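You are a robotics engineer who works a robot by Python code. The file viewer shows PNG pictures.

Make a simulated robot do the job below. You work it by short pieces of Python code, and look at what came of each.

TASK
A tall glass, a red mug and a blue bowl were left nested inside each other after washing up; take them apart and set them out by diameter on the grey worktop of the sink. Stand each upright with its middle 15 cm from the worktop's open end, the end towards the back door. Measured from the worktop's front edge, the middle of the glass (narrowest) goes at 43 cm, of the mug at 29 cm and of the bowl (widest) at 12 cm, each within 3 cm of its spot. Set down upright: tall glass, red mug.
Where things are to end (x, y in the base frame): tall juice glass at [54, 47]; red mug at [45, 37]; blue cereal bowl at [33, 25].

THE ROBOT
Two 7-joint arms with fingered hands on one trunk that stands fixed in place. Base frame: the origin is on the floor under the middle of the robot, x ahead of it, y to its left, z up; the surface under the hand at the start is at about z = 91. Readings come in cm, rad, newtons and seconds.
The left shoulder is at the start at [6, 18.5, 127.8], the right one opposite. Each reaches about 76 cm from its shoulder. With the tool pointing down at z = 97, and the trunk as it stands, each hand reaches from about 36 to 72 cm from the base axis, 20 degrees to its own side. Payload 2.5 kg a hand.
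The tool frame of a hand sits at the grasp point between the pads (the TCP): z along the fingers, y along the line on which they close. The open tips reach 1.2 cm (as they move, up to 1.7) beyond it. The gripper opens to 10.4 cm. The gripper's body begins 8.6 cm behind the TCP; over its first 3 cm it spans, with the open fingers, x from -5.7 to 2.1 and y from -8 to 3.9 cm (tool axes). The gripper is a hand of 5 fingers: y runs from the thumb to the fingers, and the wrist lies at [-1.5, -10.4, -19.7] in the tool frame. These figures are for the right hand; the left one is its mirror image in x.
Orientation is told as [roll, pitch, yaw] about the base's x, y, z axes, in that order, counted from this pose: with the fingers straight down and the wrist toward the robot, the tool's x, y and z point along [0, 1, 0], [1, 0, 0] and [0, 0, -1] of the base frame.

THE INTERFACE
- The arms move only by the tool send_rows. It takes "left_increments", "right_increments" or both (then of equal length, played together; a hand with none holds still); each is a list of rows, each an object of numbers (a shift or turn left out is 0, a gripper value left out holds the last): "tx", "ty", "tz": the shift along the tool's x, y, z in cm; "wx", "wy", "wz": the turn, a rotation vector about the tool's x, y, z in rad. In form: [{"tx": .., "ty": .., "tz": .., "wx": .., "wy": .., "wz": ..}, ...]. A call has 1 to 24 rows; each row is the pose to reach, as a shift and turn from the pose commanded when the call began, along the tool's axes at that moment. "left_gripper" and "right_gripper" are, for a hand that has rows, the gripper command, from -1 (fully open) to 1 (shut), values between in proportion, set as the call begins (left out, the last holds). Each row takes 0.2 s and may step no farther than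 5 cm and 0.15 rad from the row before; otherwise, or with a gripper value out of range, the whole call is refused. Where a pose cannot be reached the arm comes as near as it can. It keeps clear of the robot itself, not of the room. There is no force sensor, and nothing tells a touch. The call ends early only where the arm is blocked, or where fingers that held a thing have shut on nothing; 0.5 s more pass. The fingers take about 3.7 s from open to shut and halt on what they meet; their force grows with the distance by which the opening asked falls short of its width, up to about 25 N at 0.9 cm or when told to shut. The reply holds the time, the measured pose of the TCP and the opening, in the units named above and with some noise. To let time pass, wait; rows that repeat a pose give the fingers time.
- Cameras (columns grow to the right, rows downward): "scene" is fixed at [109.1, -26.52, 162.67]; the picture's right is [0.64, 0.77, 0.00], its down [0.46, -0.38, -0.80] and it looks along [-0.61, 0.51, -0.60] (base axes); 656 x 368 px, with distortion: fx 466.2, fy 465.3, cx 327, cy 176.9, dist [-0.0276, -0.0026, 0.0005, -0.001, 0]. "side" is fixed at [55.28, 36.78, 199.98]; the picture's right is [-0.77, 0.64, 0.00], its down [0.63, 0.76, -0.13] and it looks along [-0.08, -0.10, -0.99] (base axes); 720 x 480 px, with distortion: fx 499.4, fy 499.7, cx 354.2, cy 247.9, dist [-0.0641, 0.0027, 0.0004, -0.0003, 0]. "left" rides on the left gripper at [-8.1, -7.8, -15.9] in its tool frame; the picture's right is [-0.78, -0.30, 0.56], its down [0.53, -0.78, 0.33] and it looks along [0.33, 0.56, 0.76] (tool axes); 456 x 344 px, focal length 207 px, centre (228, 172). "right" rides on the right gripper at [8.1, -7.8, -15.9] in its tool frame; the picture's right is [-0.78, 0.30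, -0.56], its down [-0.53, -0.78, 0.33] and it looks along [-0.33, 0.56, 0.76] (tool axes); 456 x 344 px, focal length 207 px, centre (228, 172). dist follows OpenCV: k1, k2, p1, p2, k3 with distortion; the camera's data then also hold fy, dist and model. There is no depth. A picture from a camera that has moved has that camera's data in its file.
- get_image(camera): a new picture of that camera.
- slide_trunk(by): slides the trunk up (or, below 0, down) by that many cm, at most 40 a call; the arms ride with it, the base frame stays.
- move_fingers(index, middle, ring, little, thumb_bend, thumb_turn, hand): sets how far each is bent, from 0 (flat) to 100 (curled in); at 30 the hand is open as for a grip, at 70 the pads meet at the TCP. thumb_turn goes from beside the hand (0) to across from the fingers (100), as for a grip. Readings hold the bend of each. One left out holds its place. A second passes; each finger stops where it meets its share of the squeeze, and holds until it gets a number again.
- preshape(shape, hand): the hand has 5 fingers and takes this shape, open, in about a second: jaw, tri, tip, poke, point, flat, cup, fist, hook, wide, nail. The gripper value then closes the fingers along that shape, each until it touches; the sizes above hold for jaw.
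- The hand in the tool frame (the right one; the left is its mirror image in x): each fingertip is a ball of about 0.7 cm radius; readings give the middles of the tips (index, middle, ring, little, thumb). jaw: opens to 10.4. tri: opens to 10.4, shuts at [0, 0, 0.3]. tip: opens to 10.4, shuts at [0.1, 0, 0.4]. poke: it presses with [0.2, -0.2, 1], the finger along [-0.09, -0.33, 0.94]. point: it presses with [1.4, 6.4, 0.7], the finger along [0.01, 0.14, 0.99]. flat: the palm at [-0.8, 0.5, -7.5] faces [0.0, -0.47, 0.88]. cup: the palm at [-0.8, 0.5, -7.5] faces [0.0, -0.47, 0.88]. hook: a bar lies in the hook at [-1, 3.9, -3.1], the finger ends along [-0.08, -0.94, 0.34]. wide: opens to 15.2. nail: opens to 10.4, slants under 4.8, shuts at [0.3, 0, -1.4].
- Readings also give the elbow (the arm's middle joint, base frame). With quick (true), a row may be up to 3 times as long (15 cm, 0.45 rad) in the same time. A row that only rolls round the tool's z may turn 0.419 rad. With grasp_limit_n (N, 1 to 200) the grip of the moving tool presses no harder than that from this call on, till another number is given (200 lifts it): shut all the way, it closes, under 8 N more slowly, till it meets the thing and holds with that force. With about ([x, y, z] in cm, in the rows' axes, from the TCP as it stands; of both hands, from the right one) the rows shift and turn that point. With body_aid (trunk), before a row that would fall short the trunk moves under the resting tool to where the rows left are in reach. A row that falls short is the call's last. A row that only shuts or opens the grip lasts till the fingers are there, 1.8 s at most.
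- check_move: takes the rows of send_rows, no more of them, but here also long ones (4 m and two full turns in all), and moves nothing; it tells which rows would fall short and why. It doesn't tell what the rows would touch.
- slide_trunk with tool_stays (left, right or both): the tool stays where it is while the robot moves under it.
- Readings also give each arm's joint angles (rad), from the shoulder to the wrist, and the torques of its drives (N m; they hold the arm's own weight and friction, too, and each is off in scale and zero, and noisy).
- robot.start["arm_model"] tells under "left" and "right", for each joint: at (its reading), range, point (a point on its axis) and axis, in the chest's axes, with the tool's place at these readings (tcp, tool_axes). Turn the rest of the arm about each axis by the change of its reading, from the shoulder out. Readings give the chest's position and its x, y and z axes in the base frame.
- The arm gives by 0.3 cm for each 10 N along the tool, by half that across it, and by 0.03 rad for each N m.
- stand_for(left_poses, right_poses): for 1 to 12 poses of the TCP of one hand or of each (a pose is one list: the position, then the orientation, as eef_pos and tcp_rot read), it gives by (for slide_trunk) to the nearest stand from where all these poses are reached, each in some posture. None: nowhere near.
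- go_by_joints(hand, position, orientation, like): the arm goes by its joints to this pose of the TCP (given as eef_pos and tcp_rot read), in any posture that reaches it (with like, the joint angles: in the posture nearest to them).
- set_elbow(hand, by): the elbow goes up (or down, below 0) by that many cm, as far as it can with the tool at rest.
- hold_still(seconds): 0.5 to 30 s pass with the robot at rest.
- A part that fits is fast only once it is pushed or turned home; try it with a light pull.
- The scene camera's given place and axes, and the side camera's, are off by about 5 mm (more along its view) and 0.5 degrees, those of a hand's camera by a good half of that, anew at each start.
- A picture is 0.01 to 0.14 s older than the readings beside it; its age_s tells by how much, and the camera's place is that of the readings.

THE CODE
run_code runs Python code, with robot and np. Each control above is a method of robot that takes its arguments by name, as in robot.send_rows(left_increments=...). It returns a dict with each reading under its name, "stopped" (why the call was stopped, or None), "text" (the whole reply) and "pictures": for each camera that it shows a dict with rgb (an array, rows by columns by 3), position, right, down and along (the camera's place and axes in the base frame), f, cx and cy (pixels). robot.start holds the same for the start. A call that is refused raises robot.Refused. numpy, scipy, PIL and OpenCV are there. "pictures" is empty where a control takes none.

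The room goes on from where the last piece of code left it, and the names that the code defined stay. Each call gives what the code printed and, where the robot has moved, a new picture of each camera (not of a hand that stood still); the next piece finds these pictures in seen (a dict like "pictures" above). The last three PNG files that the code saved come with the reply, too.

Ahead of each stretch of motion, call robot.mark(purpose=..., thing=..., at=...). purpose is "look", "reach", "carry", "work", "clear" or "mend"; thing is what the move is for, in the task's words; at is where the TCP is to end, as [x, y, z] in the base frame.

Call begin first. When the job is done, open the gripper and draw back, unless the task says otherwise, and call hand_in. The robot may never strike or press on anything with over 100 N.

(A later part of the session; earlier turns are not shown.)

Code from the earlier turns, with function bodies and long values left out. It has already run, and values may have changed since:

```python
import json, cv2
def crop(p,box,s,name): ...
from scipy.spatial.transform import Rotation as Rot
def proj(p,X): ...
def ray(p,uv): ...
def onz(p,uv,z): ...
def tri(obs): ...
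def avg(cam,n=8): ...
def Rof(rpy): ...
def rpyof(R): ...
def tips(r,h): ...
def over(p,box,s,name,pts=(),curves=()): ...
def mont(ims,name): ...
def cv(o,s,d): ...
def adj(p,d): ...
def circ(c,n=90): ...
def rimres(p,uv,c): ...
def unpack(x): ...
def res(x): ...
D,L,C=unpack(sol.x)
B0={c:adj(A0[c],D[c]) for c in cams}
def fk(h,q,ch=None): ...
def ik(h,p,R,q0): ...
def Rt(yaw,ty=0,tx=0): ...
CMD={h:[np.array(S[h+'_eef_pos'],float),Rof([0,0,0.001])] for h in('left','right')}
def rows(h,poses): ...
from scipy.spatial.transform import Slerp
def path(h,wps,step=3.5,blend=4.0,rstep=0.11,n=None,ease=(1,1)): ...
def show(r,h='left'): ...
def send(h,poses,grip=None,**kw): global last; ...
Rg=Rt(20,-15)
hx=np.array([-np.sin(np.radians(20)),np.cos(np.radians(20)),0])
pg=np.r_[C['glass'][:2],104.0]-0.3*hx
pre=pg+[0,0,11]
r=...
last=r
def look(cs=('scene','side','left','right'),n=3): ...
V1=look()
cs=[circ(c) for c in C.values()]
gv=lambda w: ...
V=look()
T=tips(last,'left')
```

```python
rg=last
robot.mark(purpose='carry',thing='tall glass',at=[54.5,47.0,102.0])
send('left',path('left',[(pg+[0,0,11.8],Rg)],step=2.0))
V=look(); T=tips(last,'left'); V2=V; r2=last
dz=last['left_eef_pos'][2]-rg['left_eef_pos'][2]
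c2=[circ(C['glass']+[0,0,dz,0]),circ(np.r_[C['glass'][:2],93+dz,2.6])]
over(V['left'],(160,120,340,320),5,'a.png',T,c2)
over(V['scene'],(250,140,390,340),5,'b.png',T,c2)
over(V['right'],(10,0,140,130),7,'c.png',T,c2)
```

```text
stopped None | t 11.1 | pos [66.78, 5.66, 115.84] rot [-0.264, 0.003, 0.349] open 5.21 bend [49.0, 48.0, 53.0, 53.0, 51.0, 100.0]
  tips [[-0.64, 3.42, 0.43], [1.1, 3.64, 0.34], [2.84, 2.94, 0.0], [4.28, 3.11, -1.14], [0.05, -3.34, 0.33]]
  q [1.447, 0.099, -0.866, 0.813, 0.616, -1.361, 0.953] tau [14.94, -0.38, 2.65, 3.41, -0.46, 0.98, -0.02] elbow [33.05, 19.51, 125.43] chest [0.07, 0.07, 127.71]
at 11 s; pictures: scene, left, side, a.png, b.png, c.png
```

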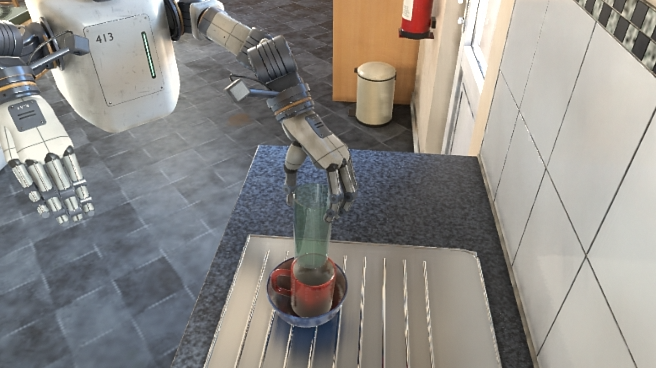

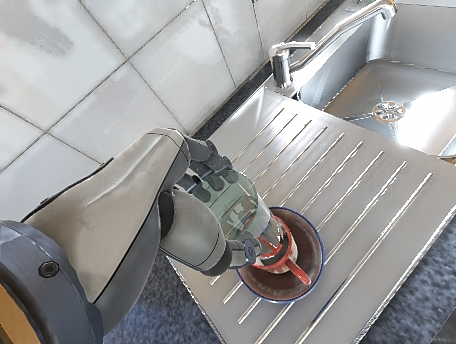

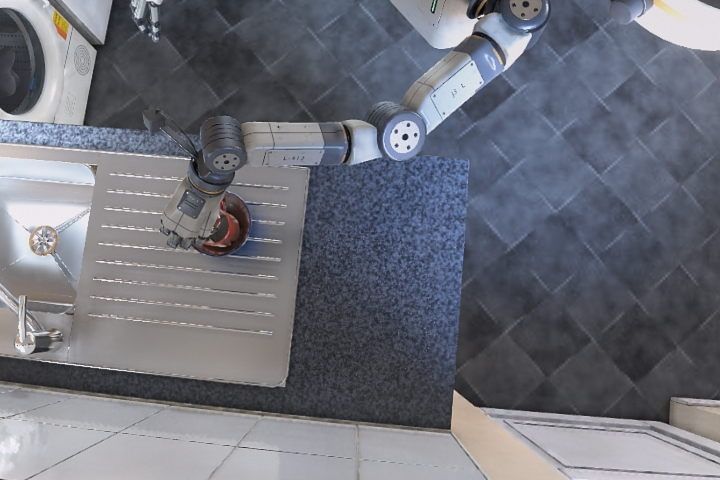

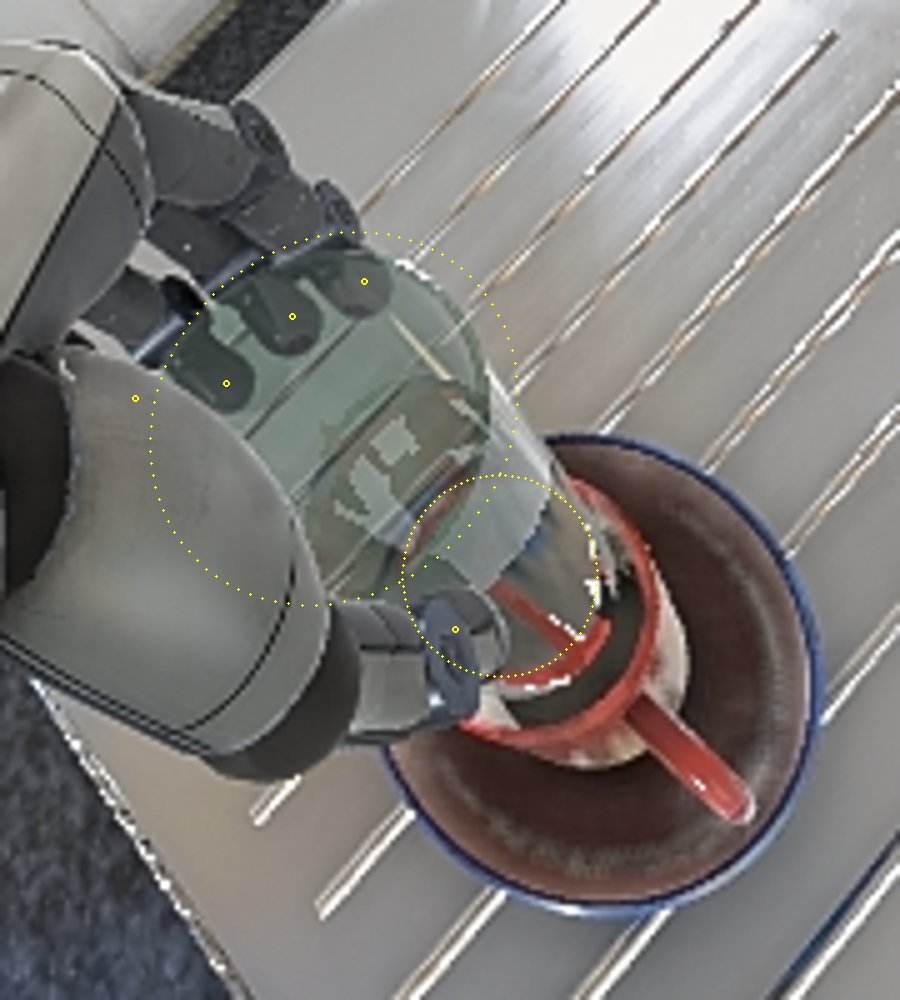

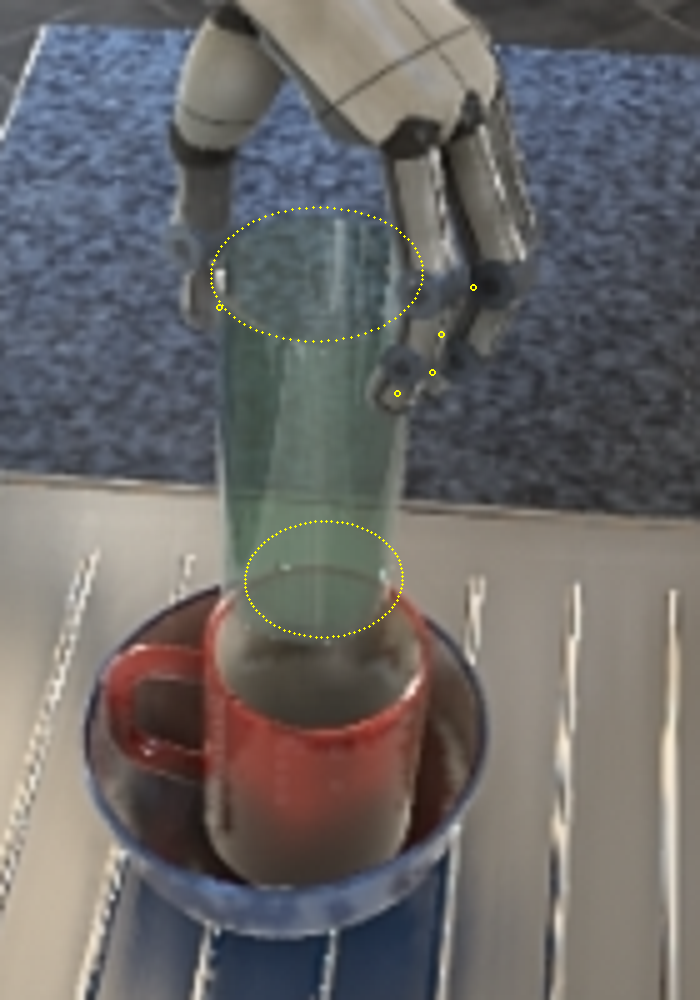

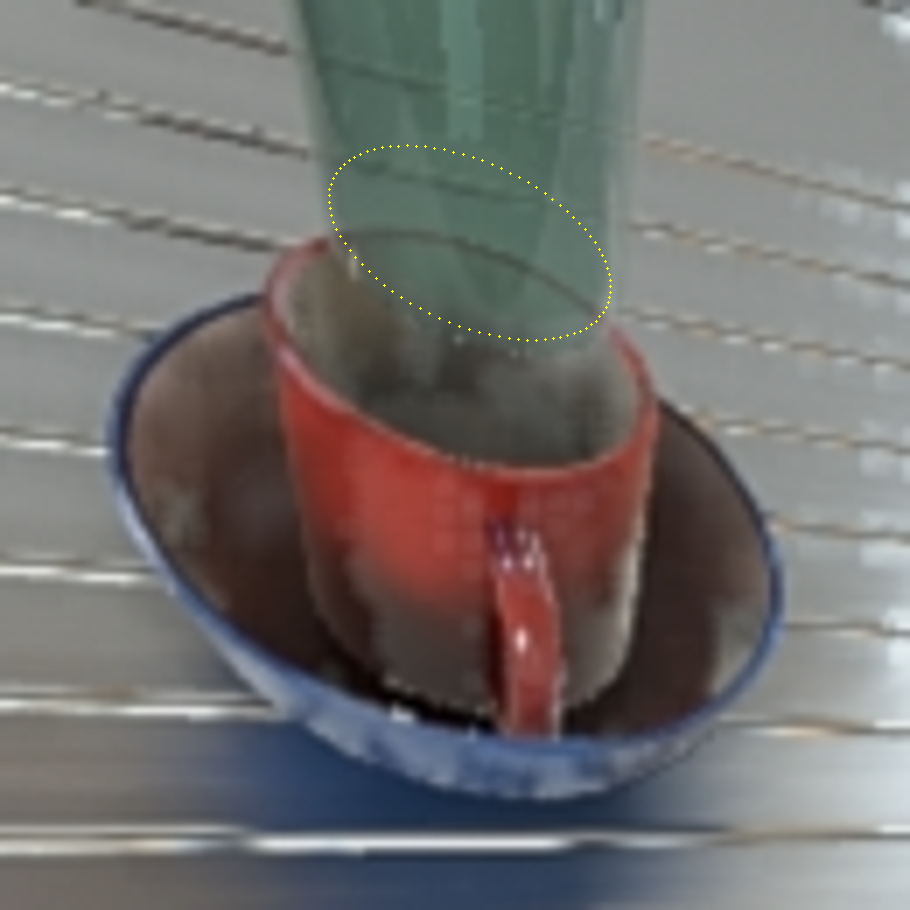

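```python
from scipy.ndimage import map_coordinates, gaussian_filter
ea=np.array([1,-1,0])/2**.5; eb=np.array([1,1,0])/2**.5
def ortho(p,c,z,w=7,res=0.1):
    g=np.arange(-w,w,res); X,Y=np.meshgrid(g,g); Pn=np.stack([c[0]+X.ravel(),c[1]+Y.ravel(),np.full(X.size,z)],1)
    U=proj(p,Pn)-0.5; im=map_coordinates(np.asarray(p['rgb'],float).mean(2),[U[:,1],U[:,0]],order=3).reshape(X.shape)
    return gaussian_filter(im,1.5)-gaussian_filter(im,8)
def match(pa,pb,c,z=91):
    a=ortho(pa,c,z,4).astype(np.float32); b=ortho(pb,c,z,6).astype(np.float32)
    m=cv2.matchTemplate(b,a,cv2.TM_CCOEFF_NORMED); j,i=np.unravel_index(m.argmax(),m.shape)
    return (i-20)*.1,(j-20)*.1,m.max()
for c in [(38,22),(45,30),(52,38),(58,44),(52,26)]:
    obs=[(V1['side'],proj(V1['side'],np.r_[c,91])[0])]
    for nm,p in(('scene',B0['scene']),('left',B0['left'])):
        dx,dy,s=match(V1['side'],p,c); print(c,nm,round(dx,2),round(dy,2),round(float(s),2),end=' | ')
        if s>.4: obs.append((p,proj(p,np.r_[c[0]+dx,c[1]+dy,91])[0]))
    print(tri(obs) if len(obs)>1 else '')
wc=L['wc']; u=(L['b1']-L['a1']); u/=np.linalg.norm(u); v=np.array([-u[1],u[0],0]); print(u)
for d in(43,29,12): print(wc+15*u+d*v)
```

```text
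(38, 22) scene -0.3 0.2 0.96 | (38, 22) left 0.1 0.0 0.98 | (array([38.038, 22.024, 91.311]), [array([-0. , -0.1]), array([ 0.2, -0. ]), array([0.2, 0.1])])
(45, 30) scene -0.3 0.2 0.93 | (45, 30) left 0.1 0.0 0.97 | (array([45.006, 29.99 , 91.31 ]), [array([-0. , -0.2]), array([ 0.2, -0. ]), array([0., 0.])])
(52, 38) scene -0.3 0.2 0.94 | (52, 38) left 0.1 0.0 0.97 | (array([51.975, 37.958, 91.305]), [array([ 0. , -0.2]), array([ 0.2, -0. ]), array([-0.,  0.])])
(58, 44) scene -0.3 0.2 0.93 | (58, 44) left 0.1 0.0 0.95 | (array([57.95 , 43.936, 91.299]), [array([ 0. , -0.3]), array([0.2, 0. ]), array([-0.1,  0. ])])
(52, 26) scene -0.3 0.2 0.94 | (52, 26) left 0.1 0.0 0.97 | (array([51.976, 26.008, 91.305]), [array([ 0.1, -0.2]), array([ 0.2, -0. ]), array([ 0., -0.])])
[ 0.709 -0.705  0.   ]
[54.663 47.684 90.892]
[44.789 37.759 90.892]
[32.798 25.708 90.892]
at 11 s; pictures: none, as the robot has not moved
```

```python
ZW=91.3
Rp=Rt(50,-15); off_g=Rg.T@(np.array([66.6,5.75,0])-np.r_[pg[:2],0])
pp=np.array([54.3,47.3,ZW+10.9])-Rp@off_g; print(pp)
ps=path('left',[((63,18,115.7),Rt(28,-15)),(pp+[0,0,7],Rp),(pp+[0,0,1.5],Rp)],step=3.6,blend=5)
print(len(ps),robot.check_move(left_increments=rows('left',ps))['text'])
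robot.mark(purpose='carry',thing='tall glass',at=pp.round(1).tolist())
send('left',ps)
V=look(('scene','side','left')); T=tips(last,'left')
gc=np.array(last['left_eef_pos'])+Rp@off_g
c2=[circ(np.r_[gc+[0,0,2.2],3.0]),circ(np.r_[gc-[0,0,10.9],2.7])]
over(V['left'],(160,120,340,320),5,'a.png',T,c2)
over(V['scene'],(380,100,490,220),8,'b.png',T,c2)
over(V['side'],(330,290,450,410),7,'c.png',T,c2)
```

```text
[ 54.582  47.335 102.2  ]
19 every row is in reach
left fingertips at the last pose, as now bent (base frame): [[57.3, 49.5, 103.5], [56.2, 50.7, 103.0], [54.4, 51.4, 103.0], [53.2, 52.6, 103.8], [52.5, 44.7, 103.4]]
stopped None | t 15.4 | pos [54.57, 47.24, 103.62] rot [-0.259, 0.0, 0.872] open 5.23 bend [50.0, 48.0, 53.0, 53.0, 51.0, 100.0]
  tips [[-0.64, 3.42, 0.43], [1.1, 3.64, 0.34], [2.67, 3.04, 0.0], [4.28, 3.11, -1.14], [0.05, -3.34, 0.33]]
  q [0.791, 1.066, -0.571, 1.278, 0.785, -1.138, 1.009] tau [9.44, 7.0, 4.79, 2.82, -0.53, 0.98, 0.04] elbow [17.1, 41.68, 119.17] chest [0.1, 0.06, 127.71]
at 15 s; pictures: scene, left, side, a.png, b.png, c.png
```

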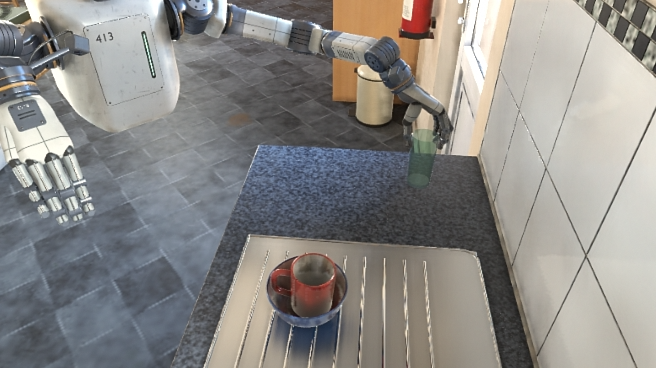

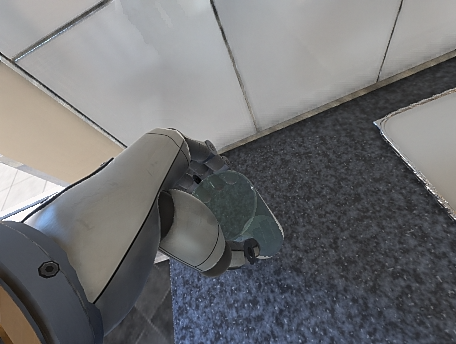

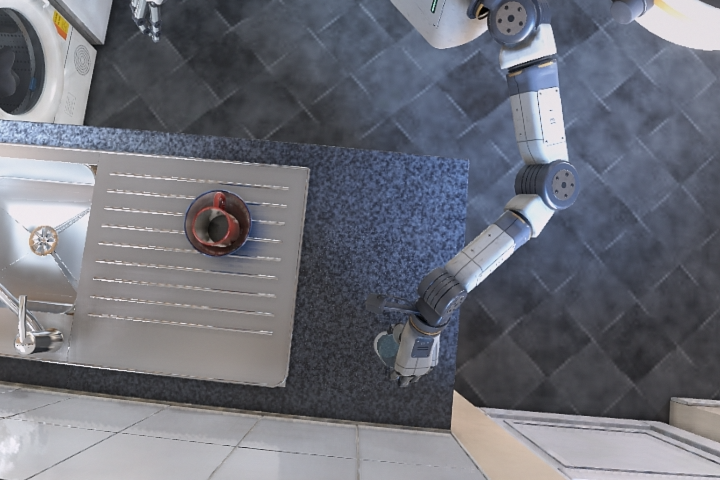

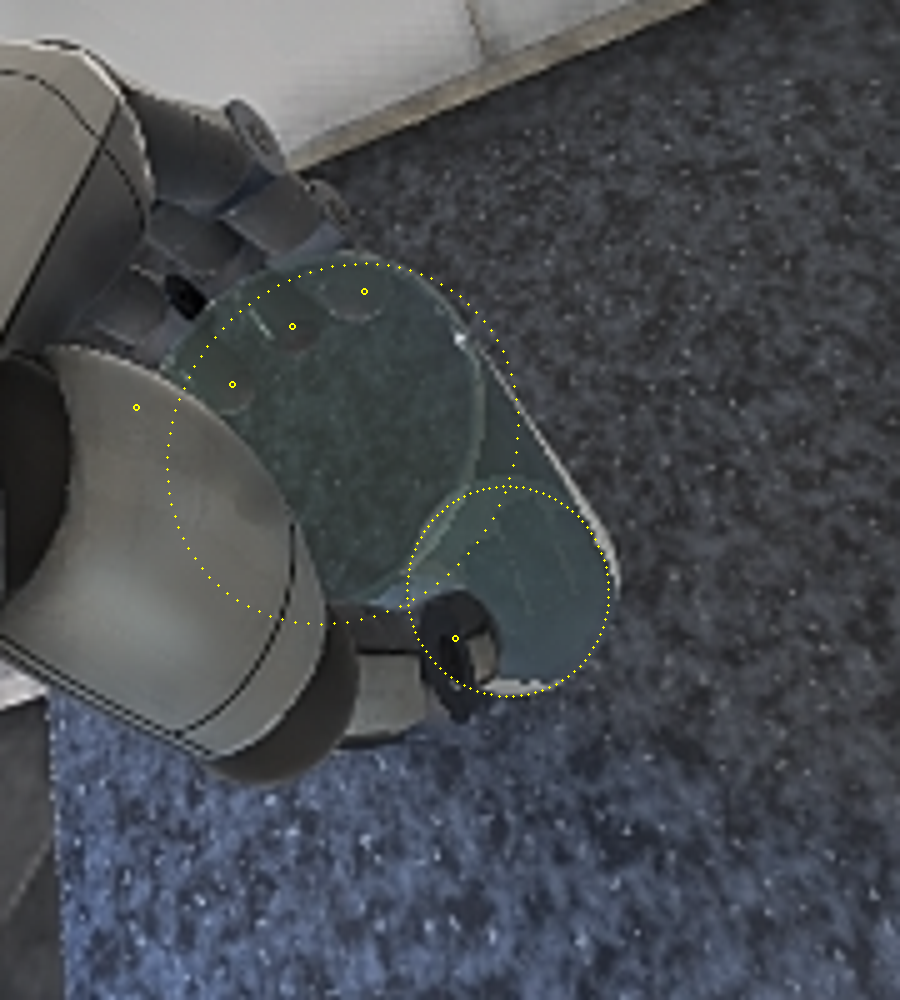

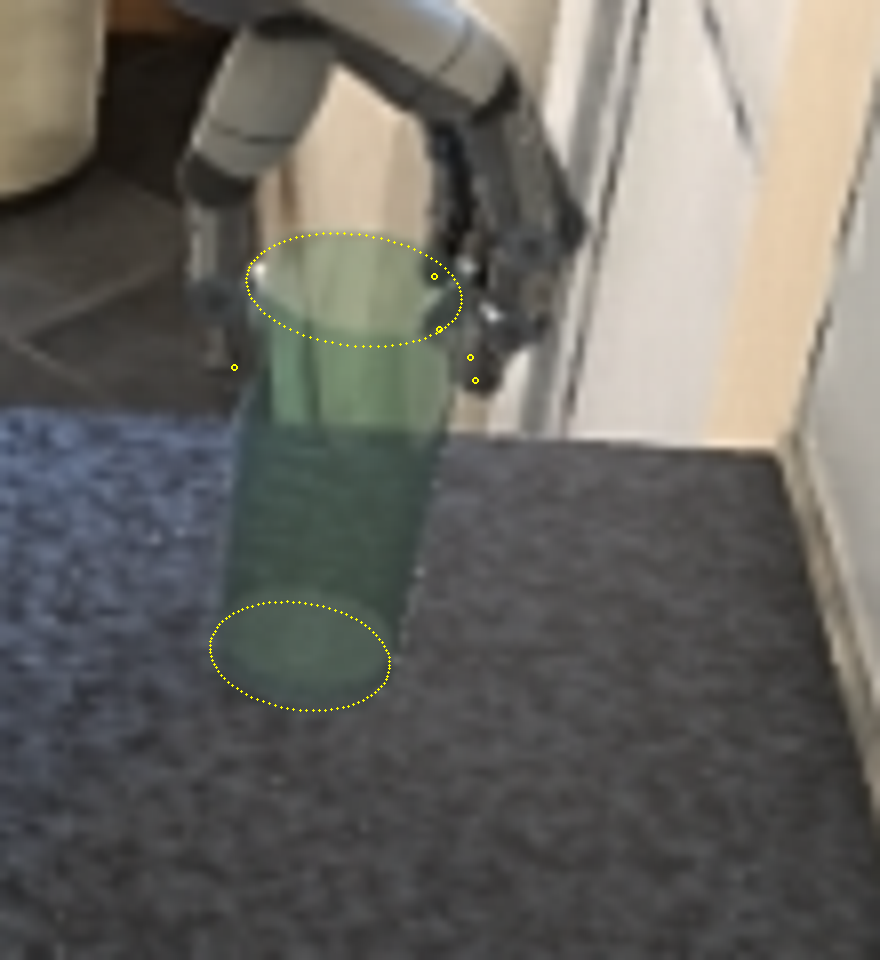

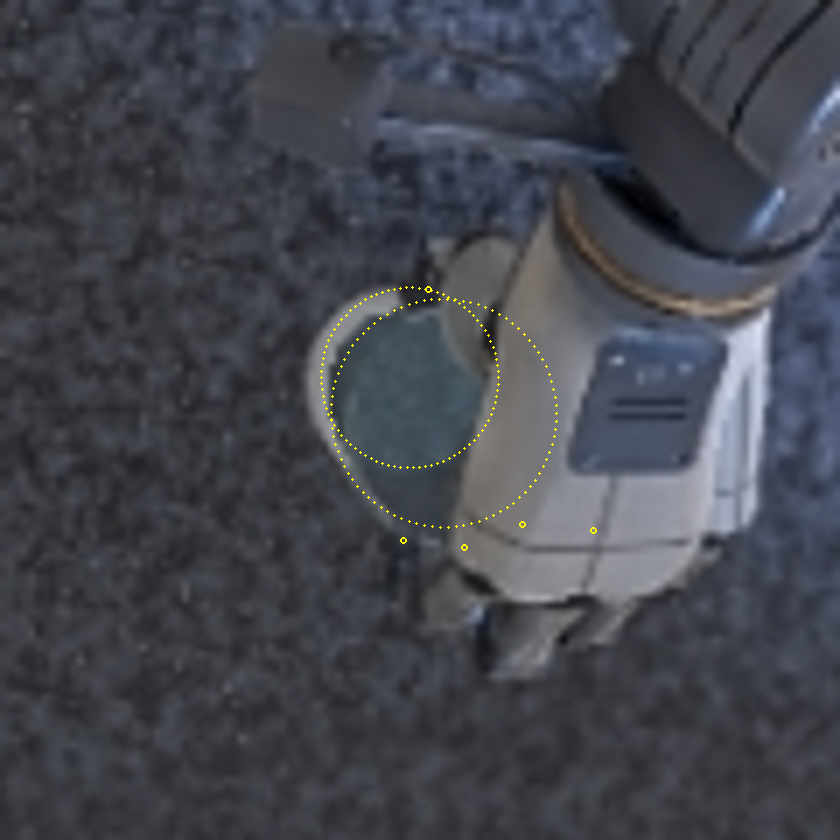

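```python
def taus(n=12):
    return np.mean([robot.get_image(camera='left')['left_joint torques'] for i in range(n)],0)
try: t0=taus(); print(t0)
except Exception as e: print('no torques',e); t0=None
Rp2=Rt(50,-12.5); pp2=np.array([54.55,47.3,101.85])
send('left',path('left',[(pp2,Rp2)],n=4))
if t0 is not None: print(taus()-t0)
V=look(('scene','side','left')); T=tips(last,'left')
c2=[circ(np.r_[54.2,47.4,ZW+13.1,3.0]),circ(np.r_[54.2,47.4,ZW,2.7])]
over(V['left'],(160,120,340,320),5,'a.png',T,c2)
over(V['scene'],(380,100,490,220),8,'b.png',T,c2)
over(V['side'],(330,290,450,410),7,'c.png',T,c2)
```

```text
no torques 'left_joint torques'
stopped None | t 16.7 | pos [54.58, 47.34, 102.09] rot [-0.218, 0.0, 0.87] open 5.2 bend [50.0, 48.0, 53.0, 53.0, 53.0, 100.0]
  tips [[-0.64, 3.42, 0.43], [1.11, 3.53, 0.41], [2.7, 2.9, 0.06], [4.28, 3.11, -1.14], [-0.06, -3.42, 0.29]]
  q [0.791, 1.038, -0.593, 1.251, 0.744, -1.14, 1.007] tau [7.9, 5.31, 2.97, 1.66, -0.5, 0.28, -0.09] elbow [17.66, 41.13, 118.55] chest [0.07, 0.02, 127.72]
at 17 s; pictures: scene, left, side, a.png, b.png, c.png
```

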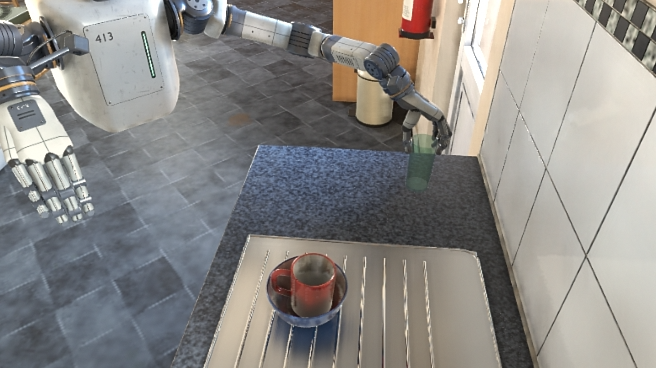

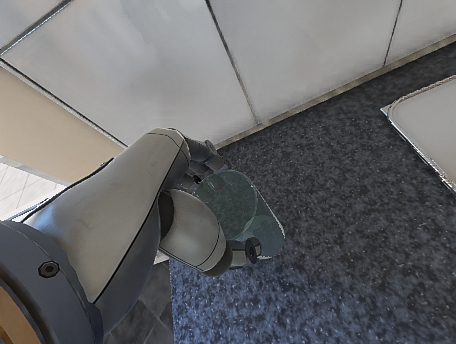

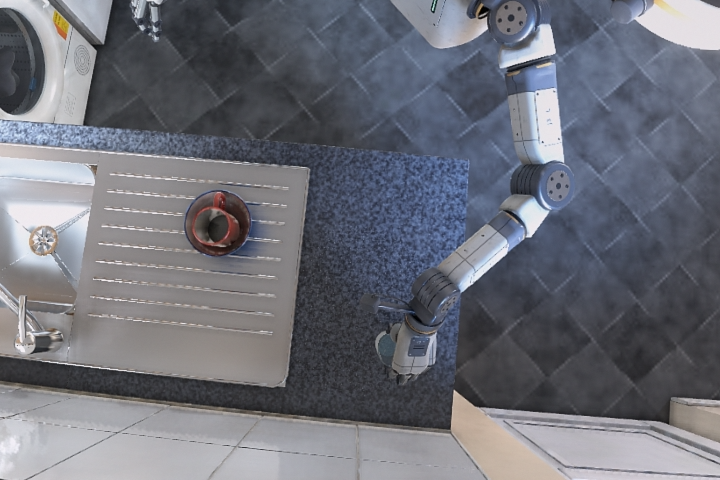

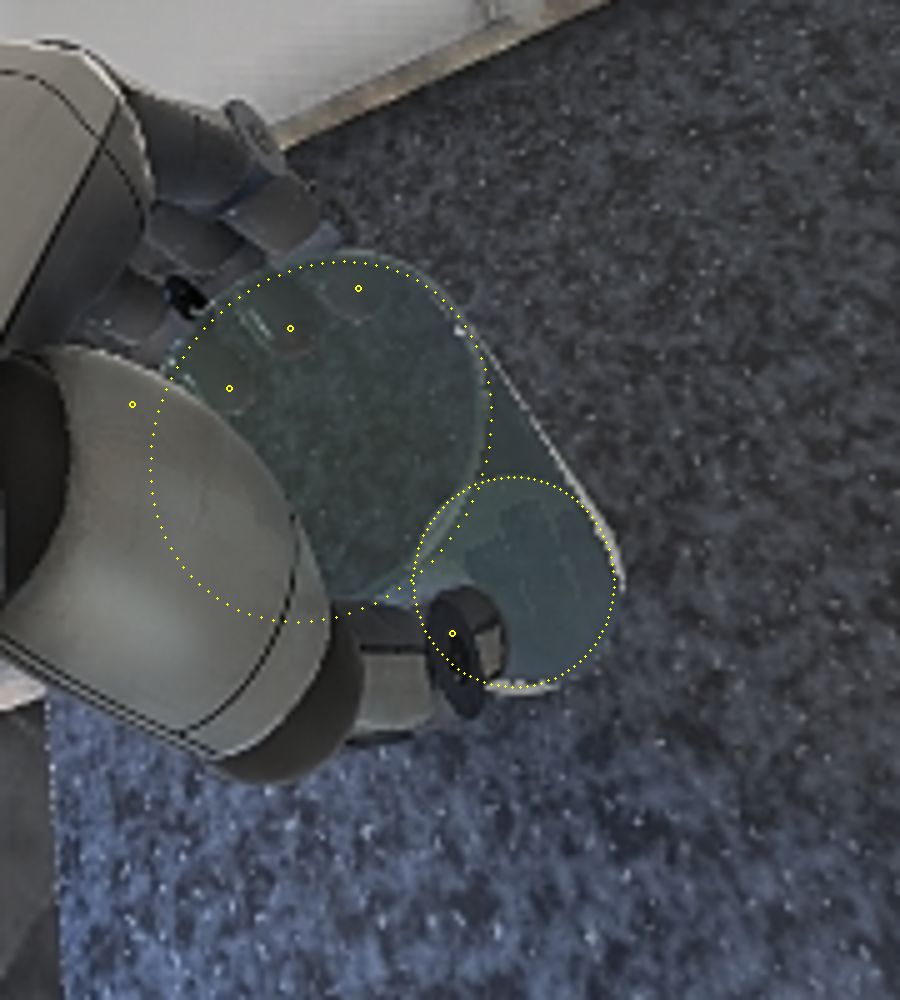

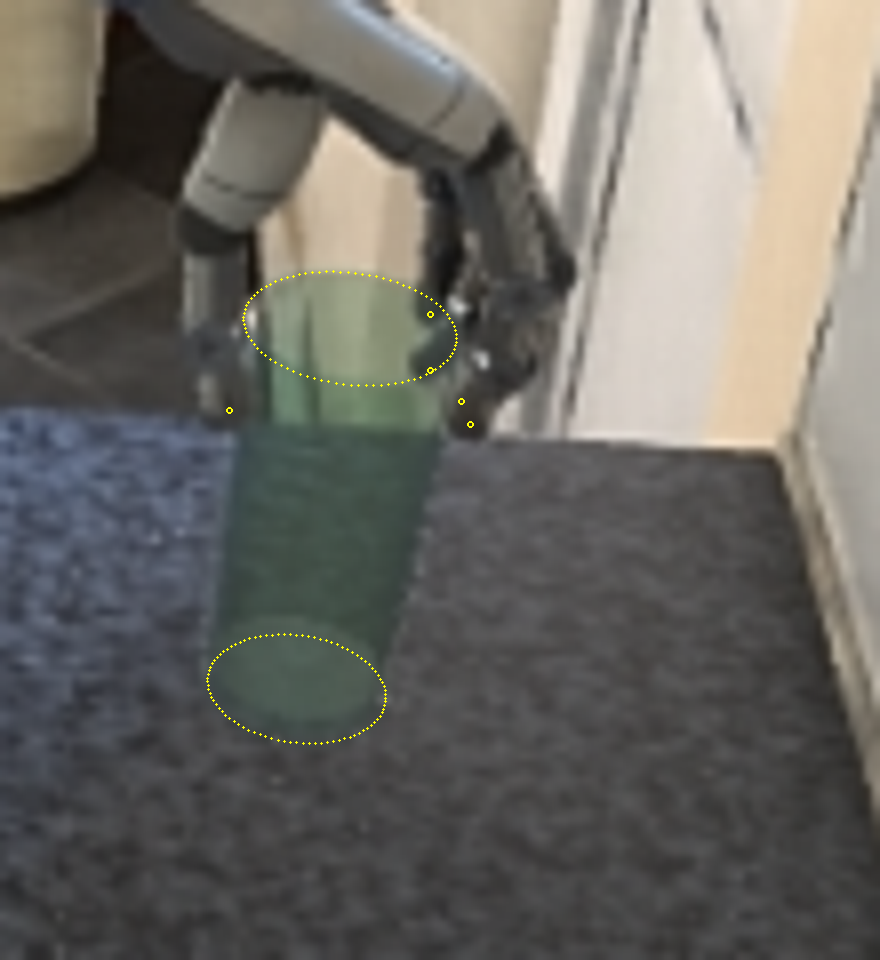

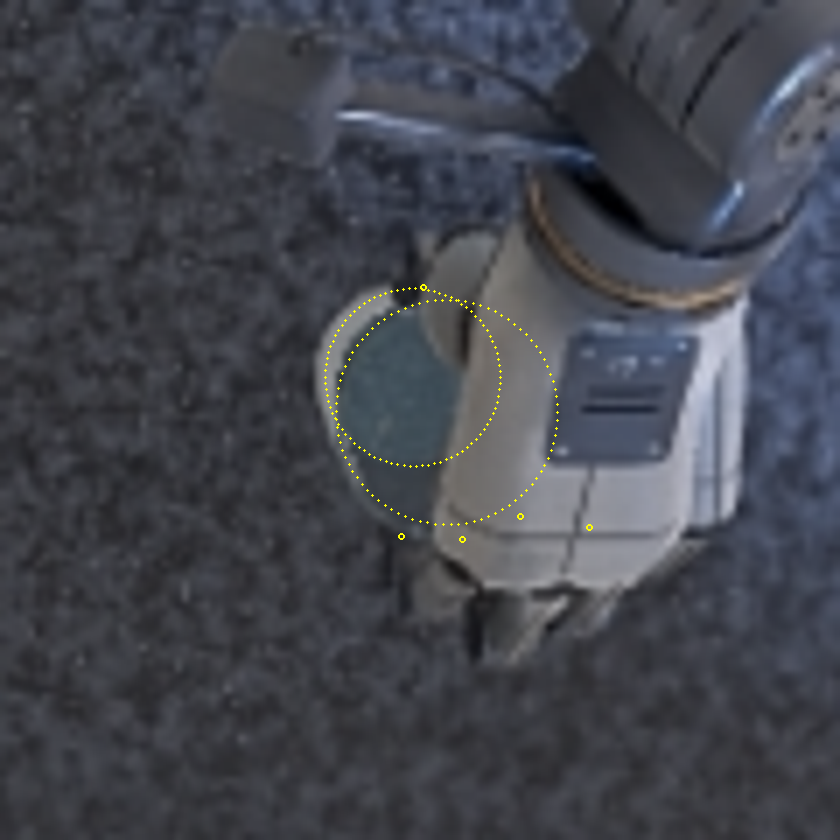

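```python
hp=onz(V2['left'],[(308.4,282.4),(287,261)],100.2); print(hp,np.degrees(np.arctan2(*(hp[0,:2]-C['mug'][:2])[::-1])))
ym=3; Rm=Rt(ym,-15); hx=np.array([-np.sin(np.radians(ym)),np.cos(np.radians(ym)),0])
pm=np.r_[C['mug'][:2]+[-0.05,0.05],99.7]-0.6*hx
robot.mark(purpose='clear',thing='tall glass',at=(pp2+[0,0,9]).round(1).tolist())
send('left',[(pp2,Rp2)],grip=-1)
ps=path('left',[(pp2+[0,0,9.5],Rp2),(pm+[0,0,10],Rm),(pm+[0,0,5],Rm)],step=4,blend=3.5)
print(np.array([p for p,_ in ps]))
print(robot.check_move(left_increments=rows('left',ps+[(pm,Rm)]))['text'])
robot.mark(purpose='reach',thing='red mug',at=pm.round(1).tolist())
send('left',ps)
V=look(); T=tips(last,'left'); V3=V
cs=[circ(C['mug']),circ(C['bowl'])]
over(V['left'],(160,120,340,320),5,'a.png',T,cs)
over(V['scene'],(250,170,390,340),5,'b.png',T,cs)
over(V['side'],(330,290,450,410),7,'c.png',T,c2)
```

```text
[[ 61.333   0.694 100.2  ]
 [ 63.939   3.155 100.2  ]] -136.22587561301884
stopped None | t 18.4 | pos [54.44, 47.34, 101.79] rot [-0.215, 0.005, 0.871] open 9.87 bend [30.0, 30.0, 30.0, 32.0, 34.0, 97.0]
  tips [[-0.52, 5.92, 0.32], [1.04, 5.87, 0.36], [2.64, 6.0, -0.04], [4.34, 5.61, -1.82], [0.01, -5.8, 0.18]]
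  q [0.789, 1.035, -0.595, 1.248, 0.74, -1.138, 1.007] tau [8.91, 6.06, 3.94, 2.41, -0.39, 0.67, -0.05] elbow [17.46, 41.14, 118.44] chest [0.08, 0.04, 127.71]
[[ 54.55   47.3   102.714]
 [ 54.55   47.3   104.133]
 [ 54.55   47.3   106.106]
 [ 54.567  47.24  108.569]
 [ 54.855  46.235 110.565]
 [ 55.651  43.455 111.199]
 [ 56.727  39.696 111.052]
 [ 57.804  35.936 110.905]
 [ 58.88   32.176 110.757]
 [ 59.957  28.416 110.61 ]
 [ 61.033  24.657 110.462]
 [ 62.11   20.897 110.315]
 [ 63.186  17.137 110.168]
 [ 64.263  13.377 110.02 ]
 [ 65.263   9.884 109.883]
 [ 66.044   7.156 109.534]
 [ 66.441   5.77  108.395]
 [ 66.602   5.21  106.983]
 [ 66.602   5.21  105.564]
 [ 66.602   5.21  104.7  ]]
every row is in reach
left fingertips at the last pose, as now bent (base frame): [[72.5, 4.9, 99.6], [72.4, 6.5, 99.0], [72.4, 8.1, 99.0], [71.9, 10.1, 100.3], [60.7, 4.8, 99.5]]
stopped None | t 22.9 | pos [66.58, 5.07, 104.57] rot [-0.261, 0.002, 0.053] open 9.87 bend [30.0, 30.0, 30.0, 32.0, 34.0, 97.0]
  tips [[-0.52, 5.92, 0.32], [1.04, 5.87, 0.36], [2.64, 6.0, -0.04], [4.34, 5.61, -1.82], [0.01, -5.8, 0.18]]
  q [1.23, 0.14, -0.84, 0.777, 0.724, -1.073, 0.6] tau [13.39, -0.63, 2.14, 3.42, -0.13, 0.96, -0.04] elbow [31.62, 20.98, 119.98] chest [0.08, 0.04, 127.71]
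at 23 s; pictures: scene, left, side, a.png, b.png, c.png
```

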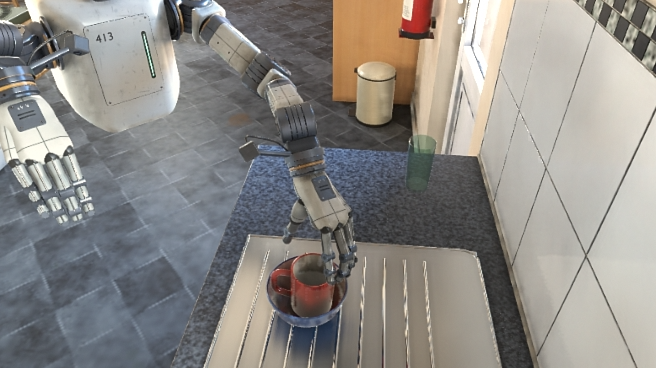

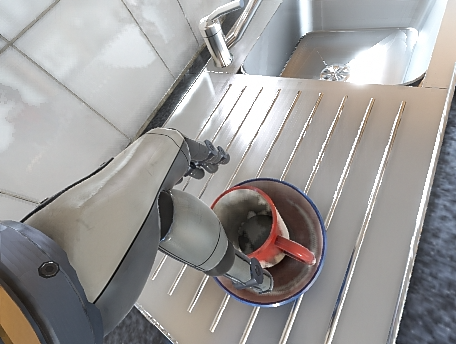

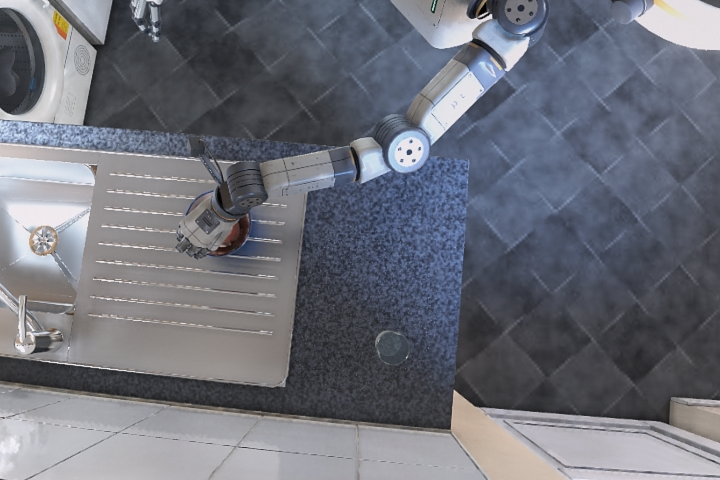

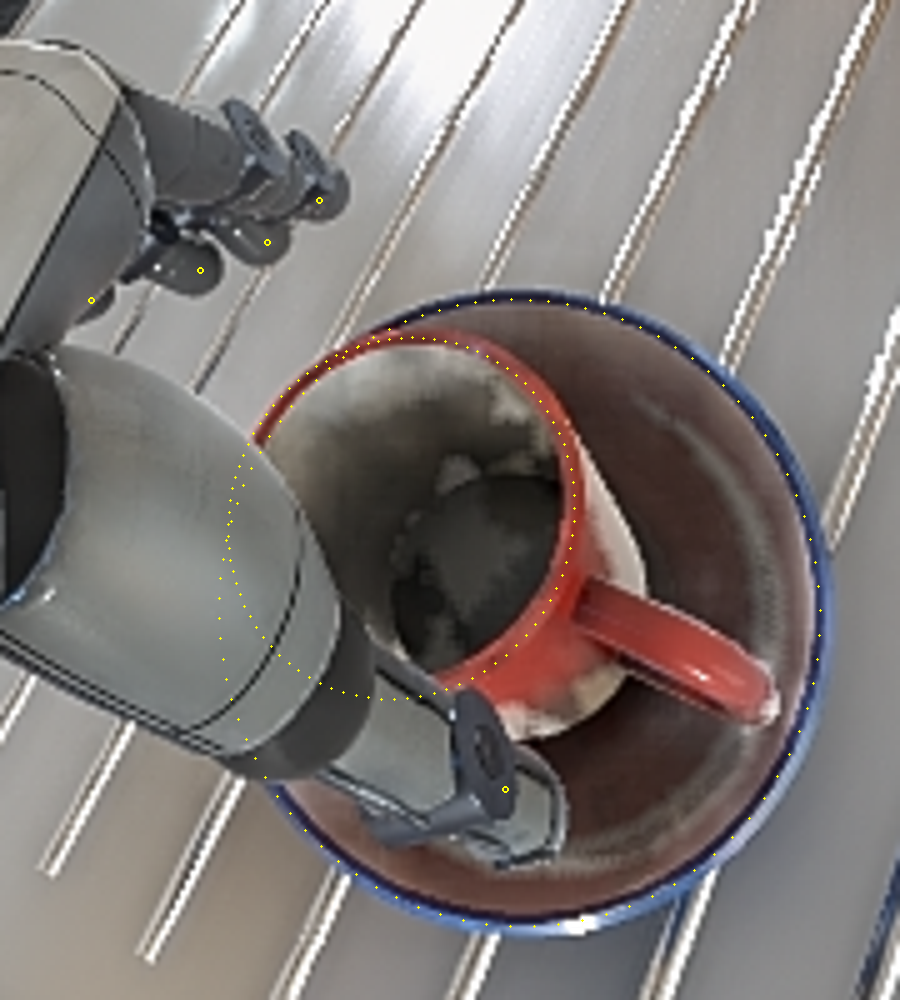

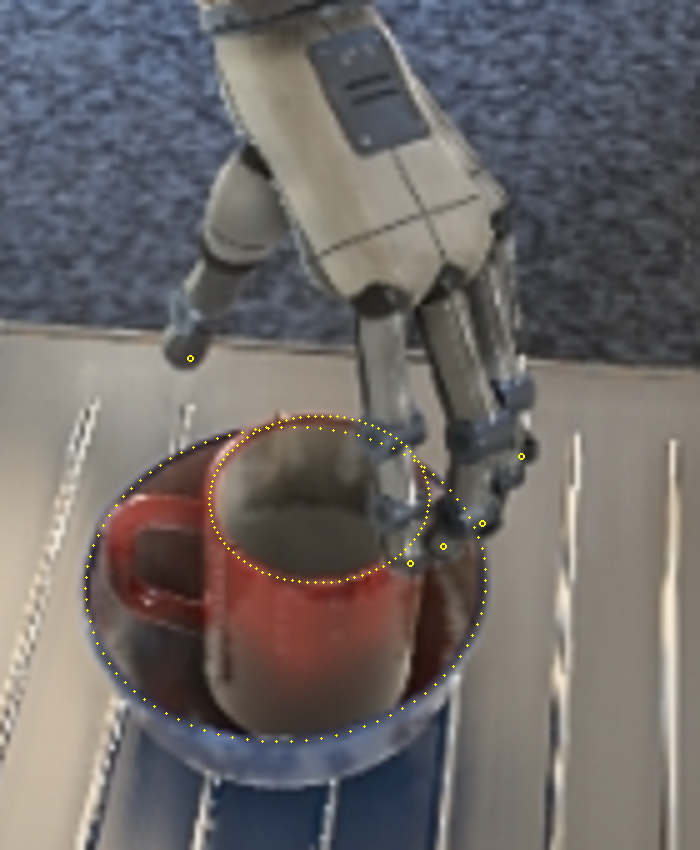

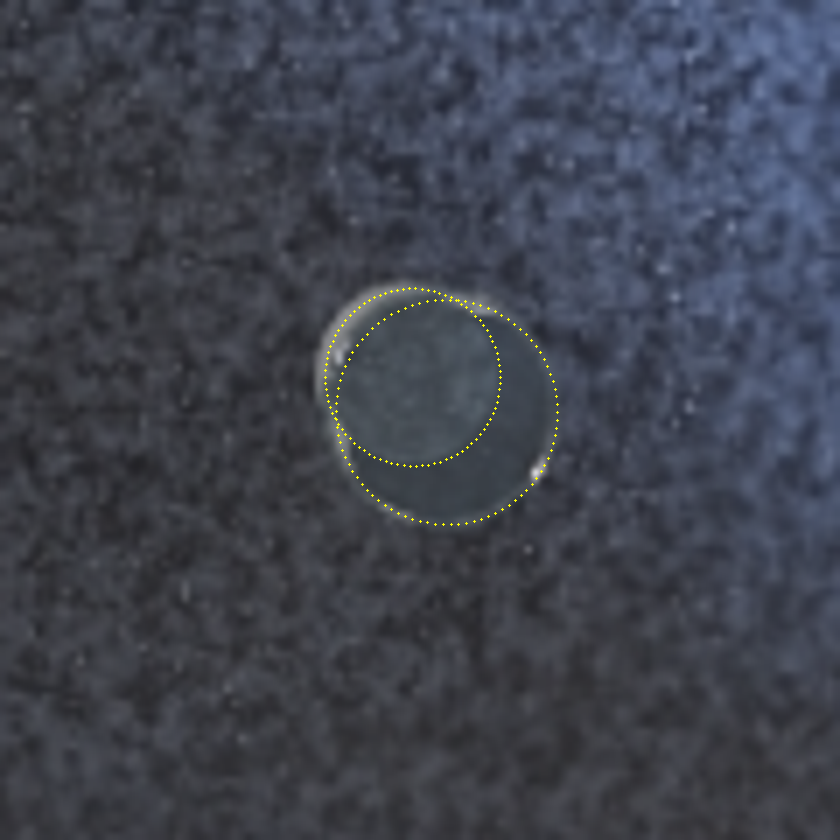

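```python
pm=pm+[0,0.1,0.05]
robot.mark(purpose='reach',thing='red mug',at=pm.round(1).tolist())
send('left',path('left',[(pm,Rm)],n=4))
rm=send('left',[(pm,Rm)],grip=1,grasp_limit_n=22)
Vm=look(('left','scene'),1)
assert 6.3<rm['left_opening']<8.3
robot.mark(purpose='carry',thing='red mug',at=[45.3,36.8,98.7])
send('left',path('left',[(pm+[0,0,8.5],Rm)],step=2.0))
V=look(); T=tips(last,'left'); V4=V; r4=last
dz=last['left_eef_pos'][2]-rm['left_eef_pos'][2]
c3=[circ(C['mug']+[0,0,dz,0]),circ(np.r_[C['mug'][:2],92.4+dz,3.8]),circ(C['bowl'])]
over(V['left'],(160,120,340,320),5,'a.png',T,c3)
over(V['scene'],(250,170,390,340),6,'b.png',T,c3)
over(V['right'],(10,0,140,130),7,'c.png',T,c3)
```

```text
stopped None | t 24.1 | pos [66.59, 5.33, 99.7] rot [-0.26, 0.003, 0.053] open 9.87 bend [30.0, 30.0, 30.0, 32.0, 34.0, 97.0]
  tips [[-0.52, 5.92, 0.32], [1.04, 5.87, 0.36], [2.64, 6.0, -0.04], [4.34, 5.61, -1.82], [0.01, -5.8, 0.18]]
  q [1.164, 0.108, -0.841, 0.679, 0.707, -0.948, 0.559] tau [13.65, -0.72, 2.22, 3.5, 0.02, 0.95, -0.08] elbow [31.26, 20.12, 118.3] chest [0.08, 0.04, 127.71]
stopped None | t 26.0 | pos [66.48, 5.42, 99.73] rot [-0.262, 0.003, 0.053] open 6.72 bend [43.0, 42.0, 47.0, 48.0, 46.0, 99.0]
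  tips [[-0.6, 4.19, 0.38], [1.26, 4.29, 0.39], [2.82, 3.8, -0.01], [4.28, 3.72, -1.13], [-0.12, -4.09, 0.34]]
  q [1.164, 0.11, -0.841, 0.682, 0.709, -0.949, 0.56] tau [14.09, -0.03, 2.2, 3.39, -0.19, 1.15, -0.05] elbow [31.31, 20.07, 118.01] chest [0.07, 0.03, 127.71]
stopped None | t 27.7 | pos [66.71, 5.18, 108.1] rot [-0.262, 0.001, 0.055] open 6.72 bend [43.0, 42.0, 47.0, 48.0, 46.0, 99.0]
  tips [[-0.6, 4.19, 0.38], [1.09, 4.32, 0.41], [2.76, 3.68, 0.0], [4.28, 3.72, -1.13], [-0.12, -4.09, 0.34]]
  q [1.297, 0.148, -0.85, 0.798, 0.759, -1.141, 0.611] tau [15.21, -0.26, 3.09, 3.7, -0.06, 1.25, -0.02] elbow [32.2, 20.83, 121.6] chest [0.11, 0.04, 127.75]
at 28 s; pictures: scene, left, side, a.png, b.png, c.png
```

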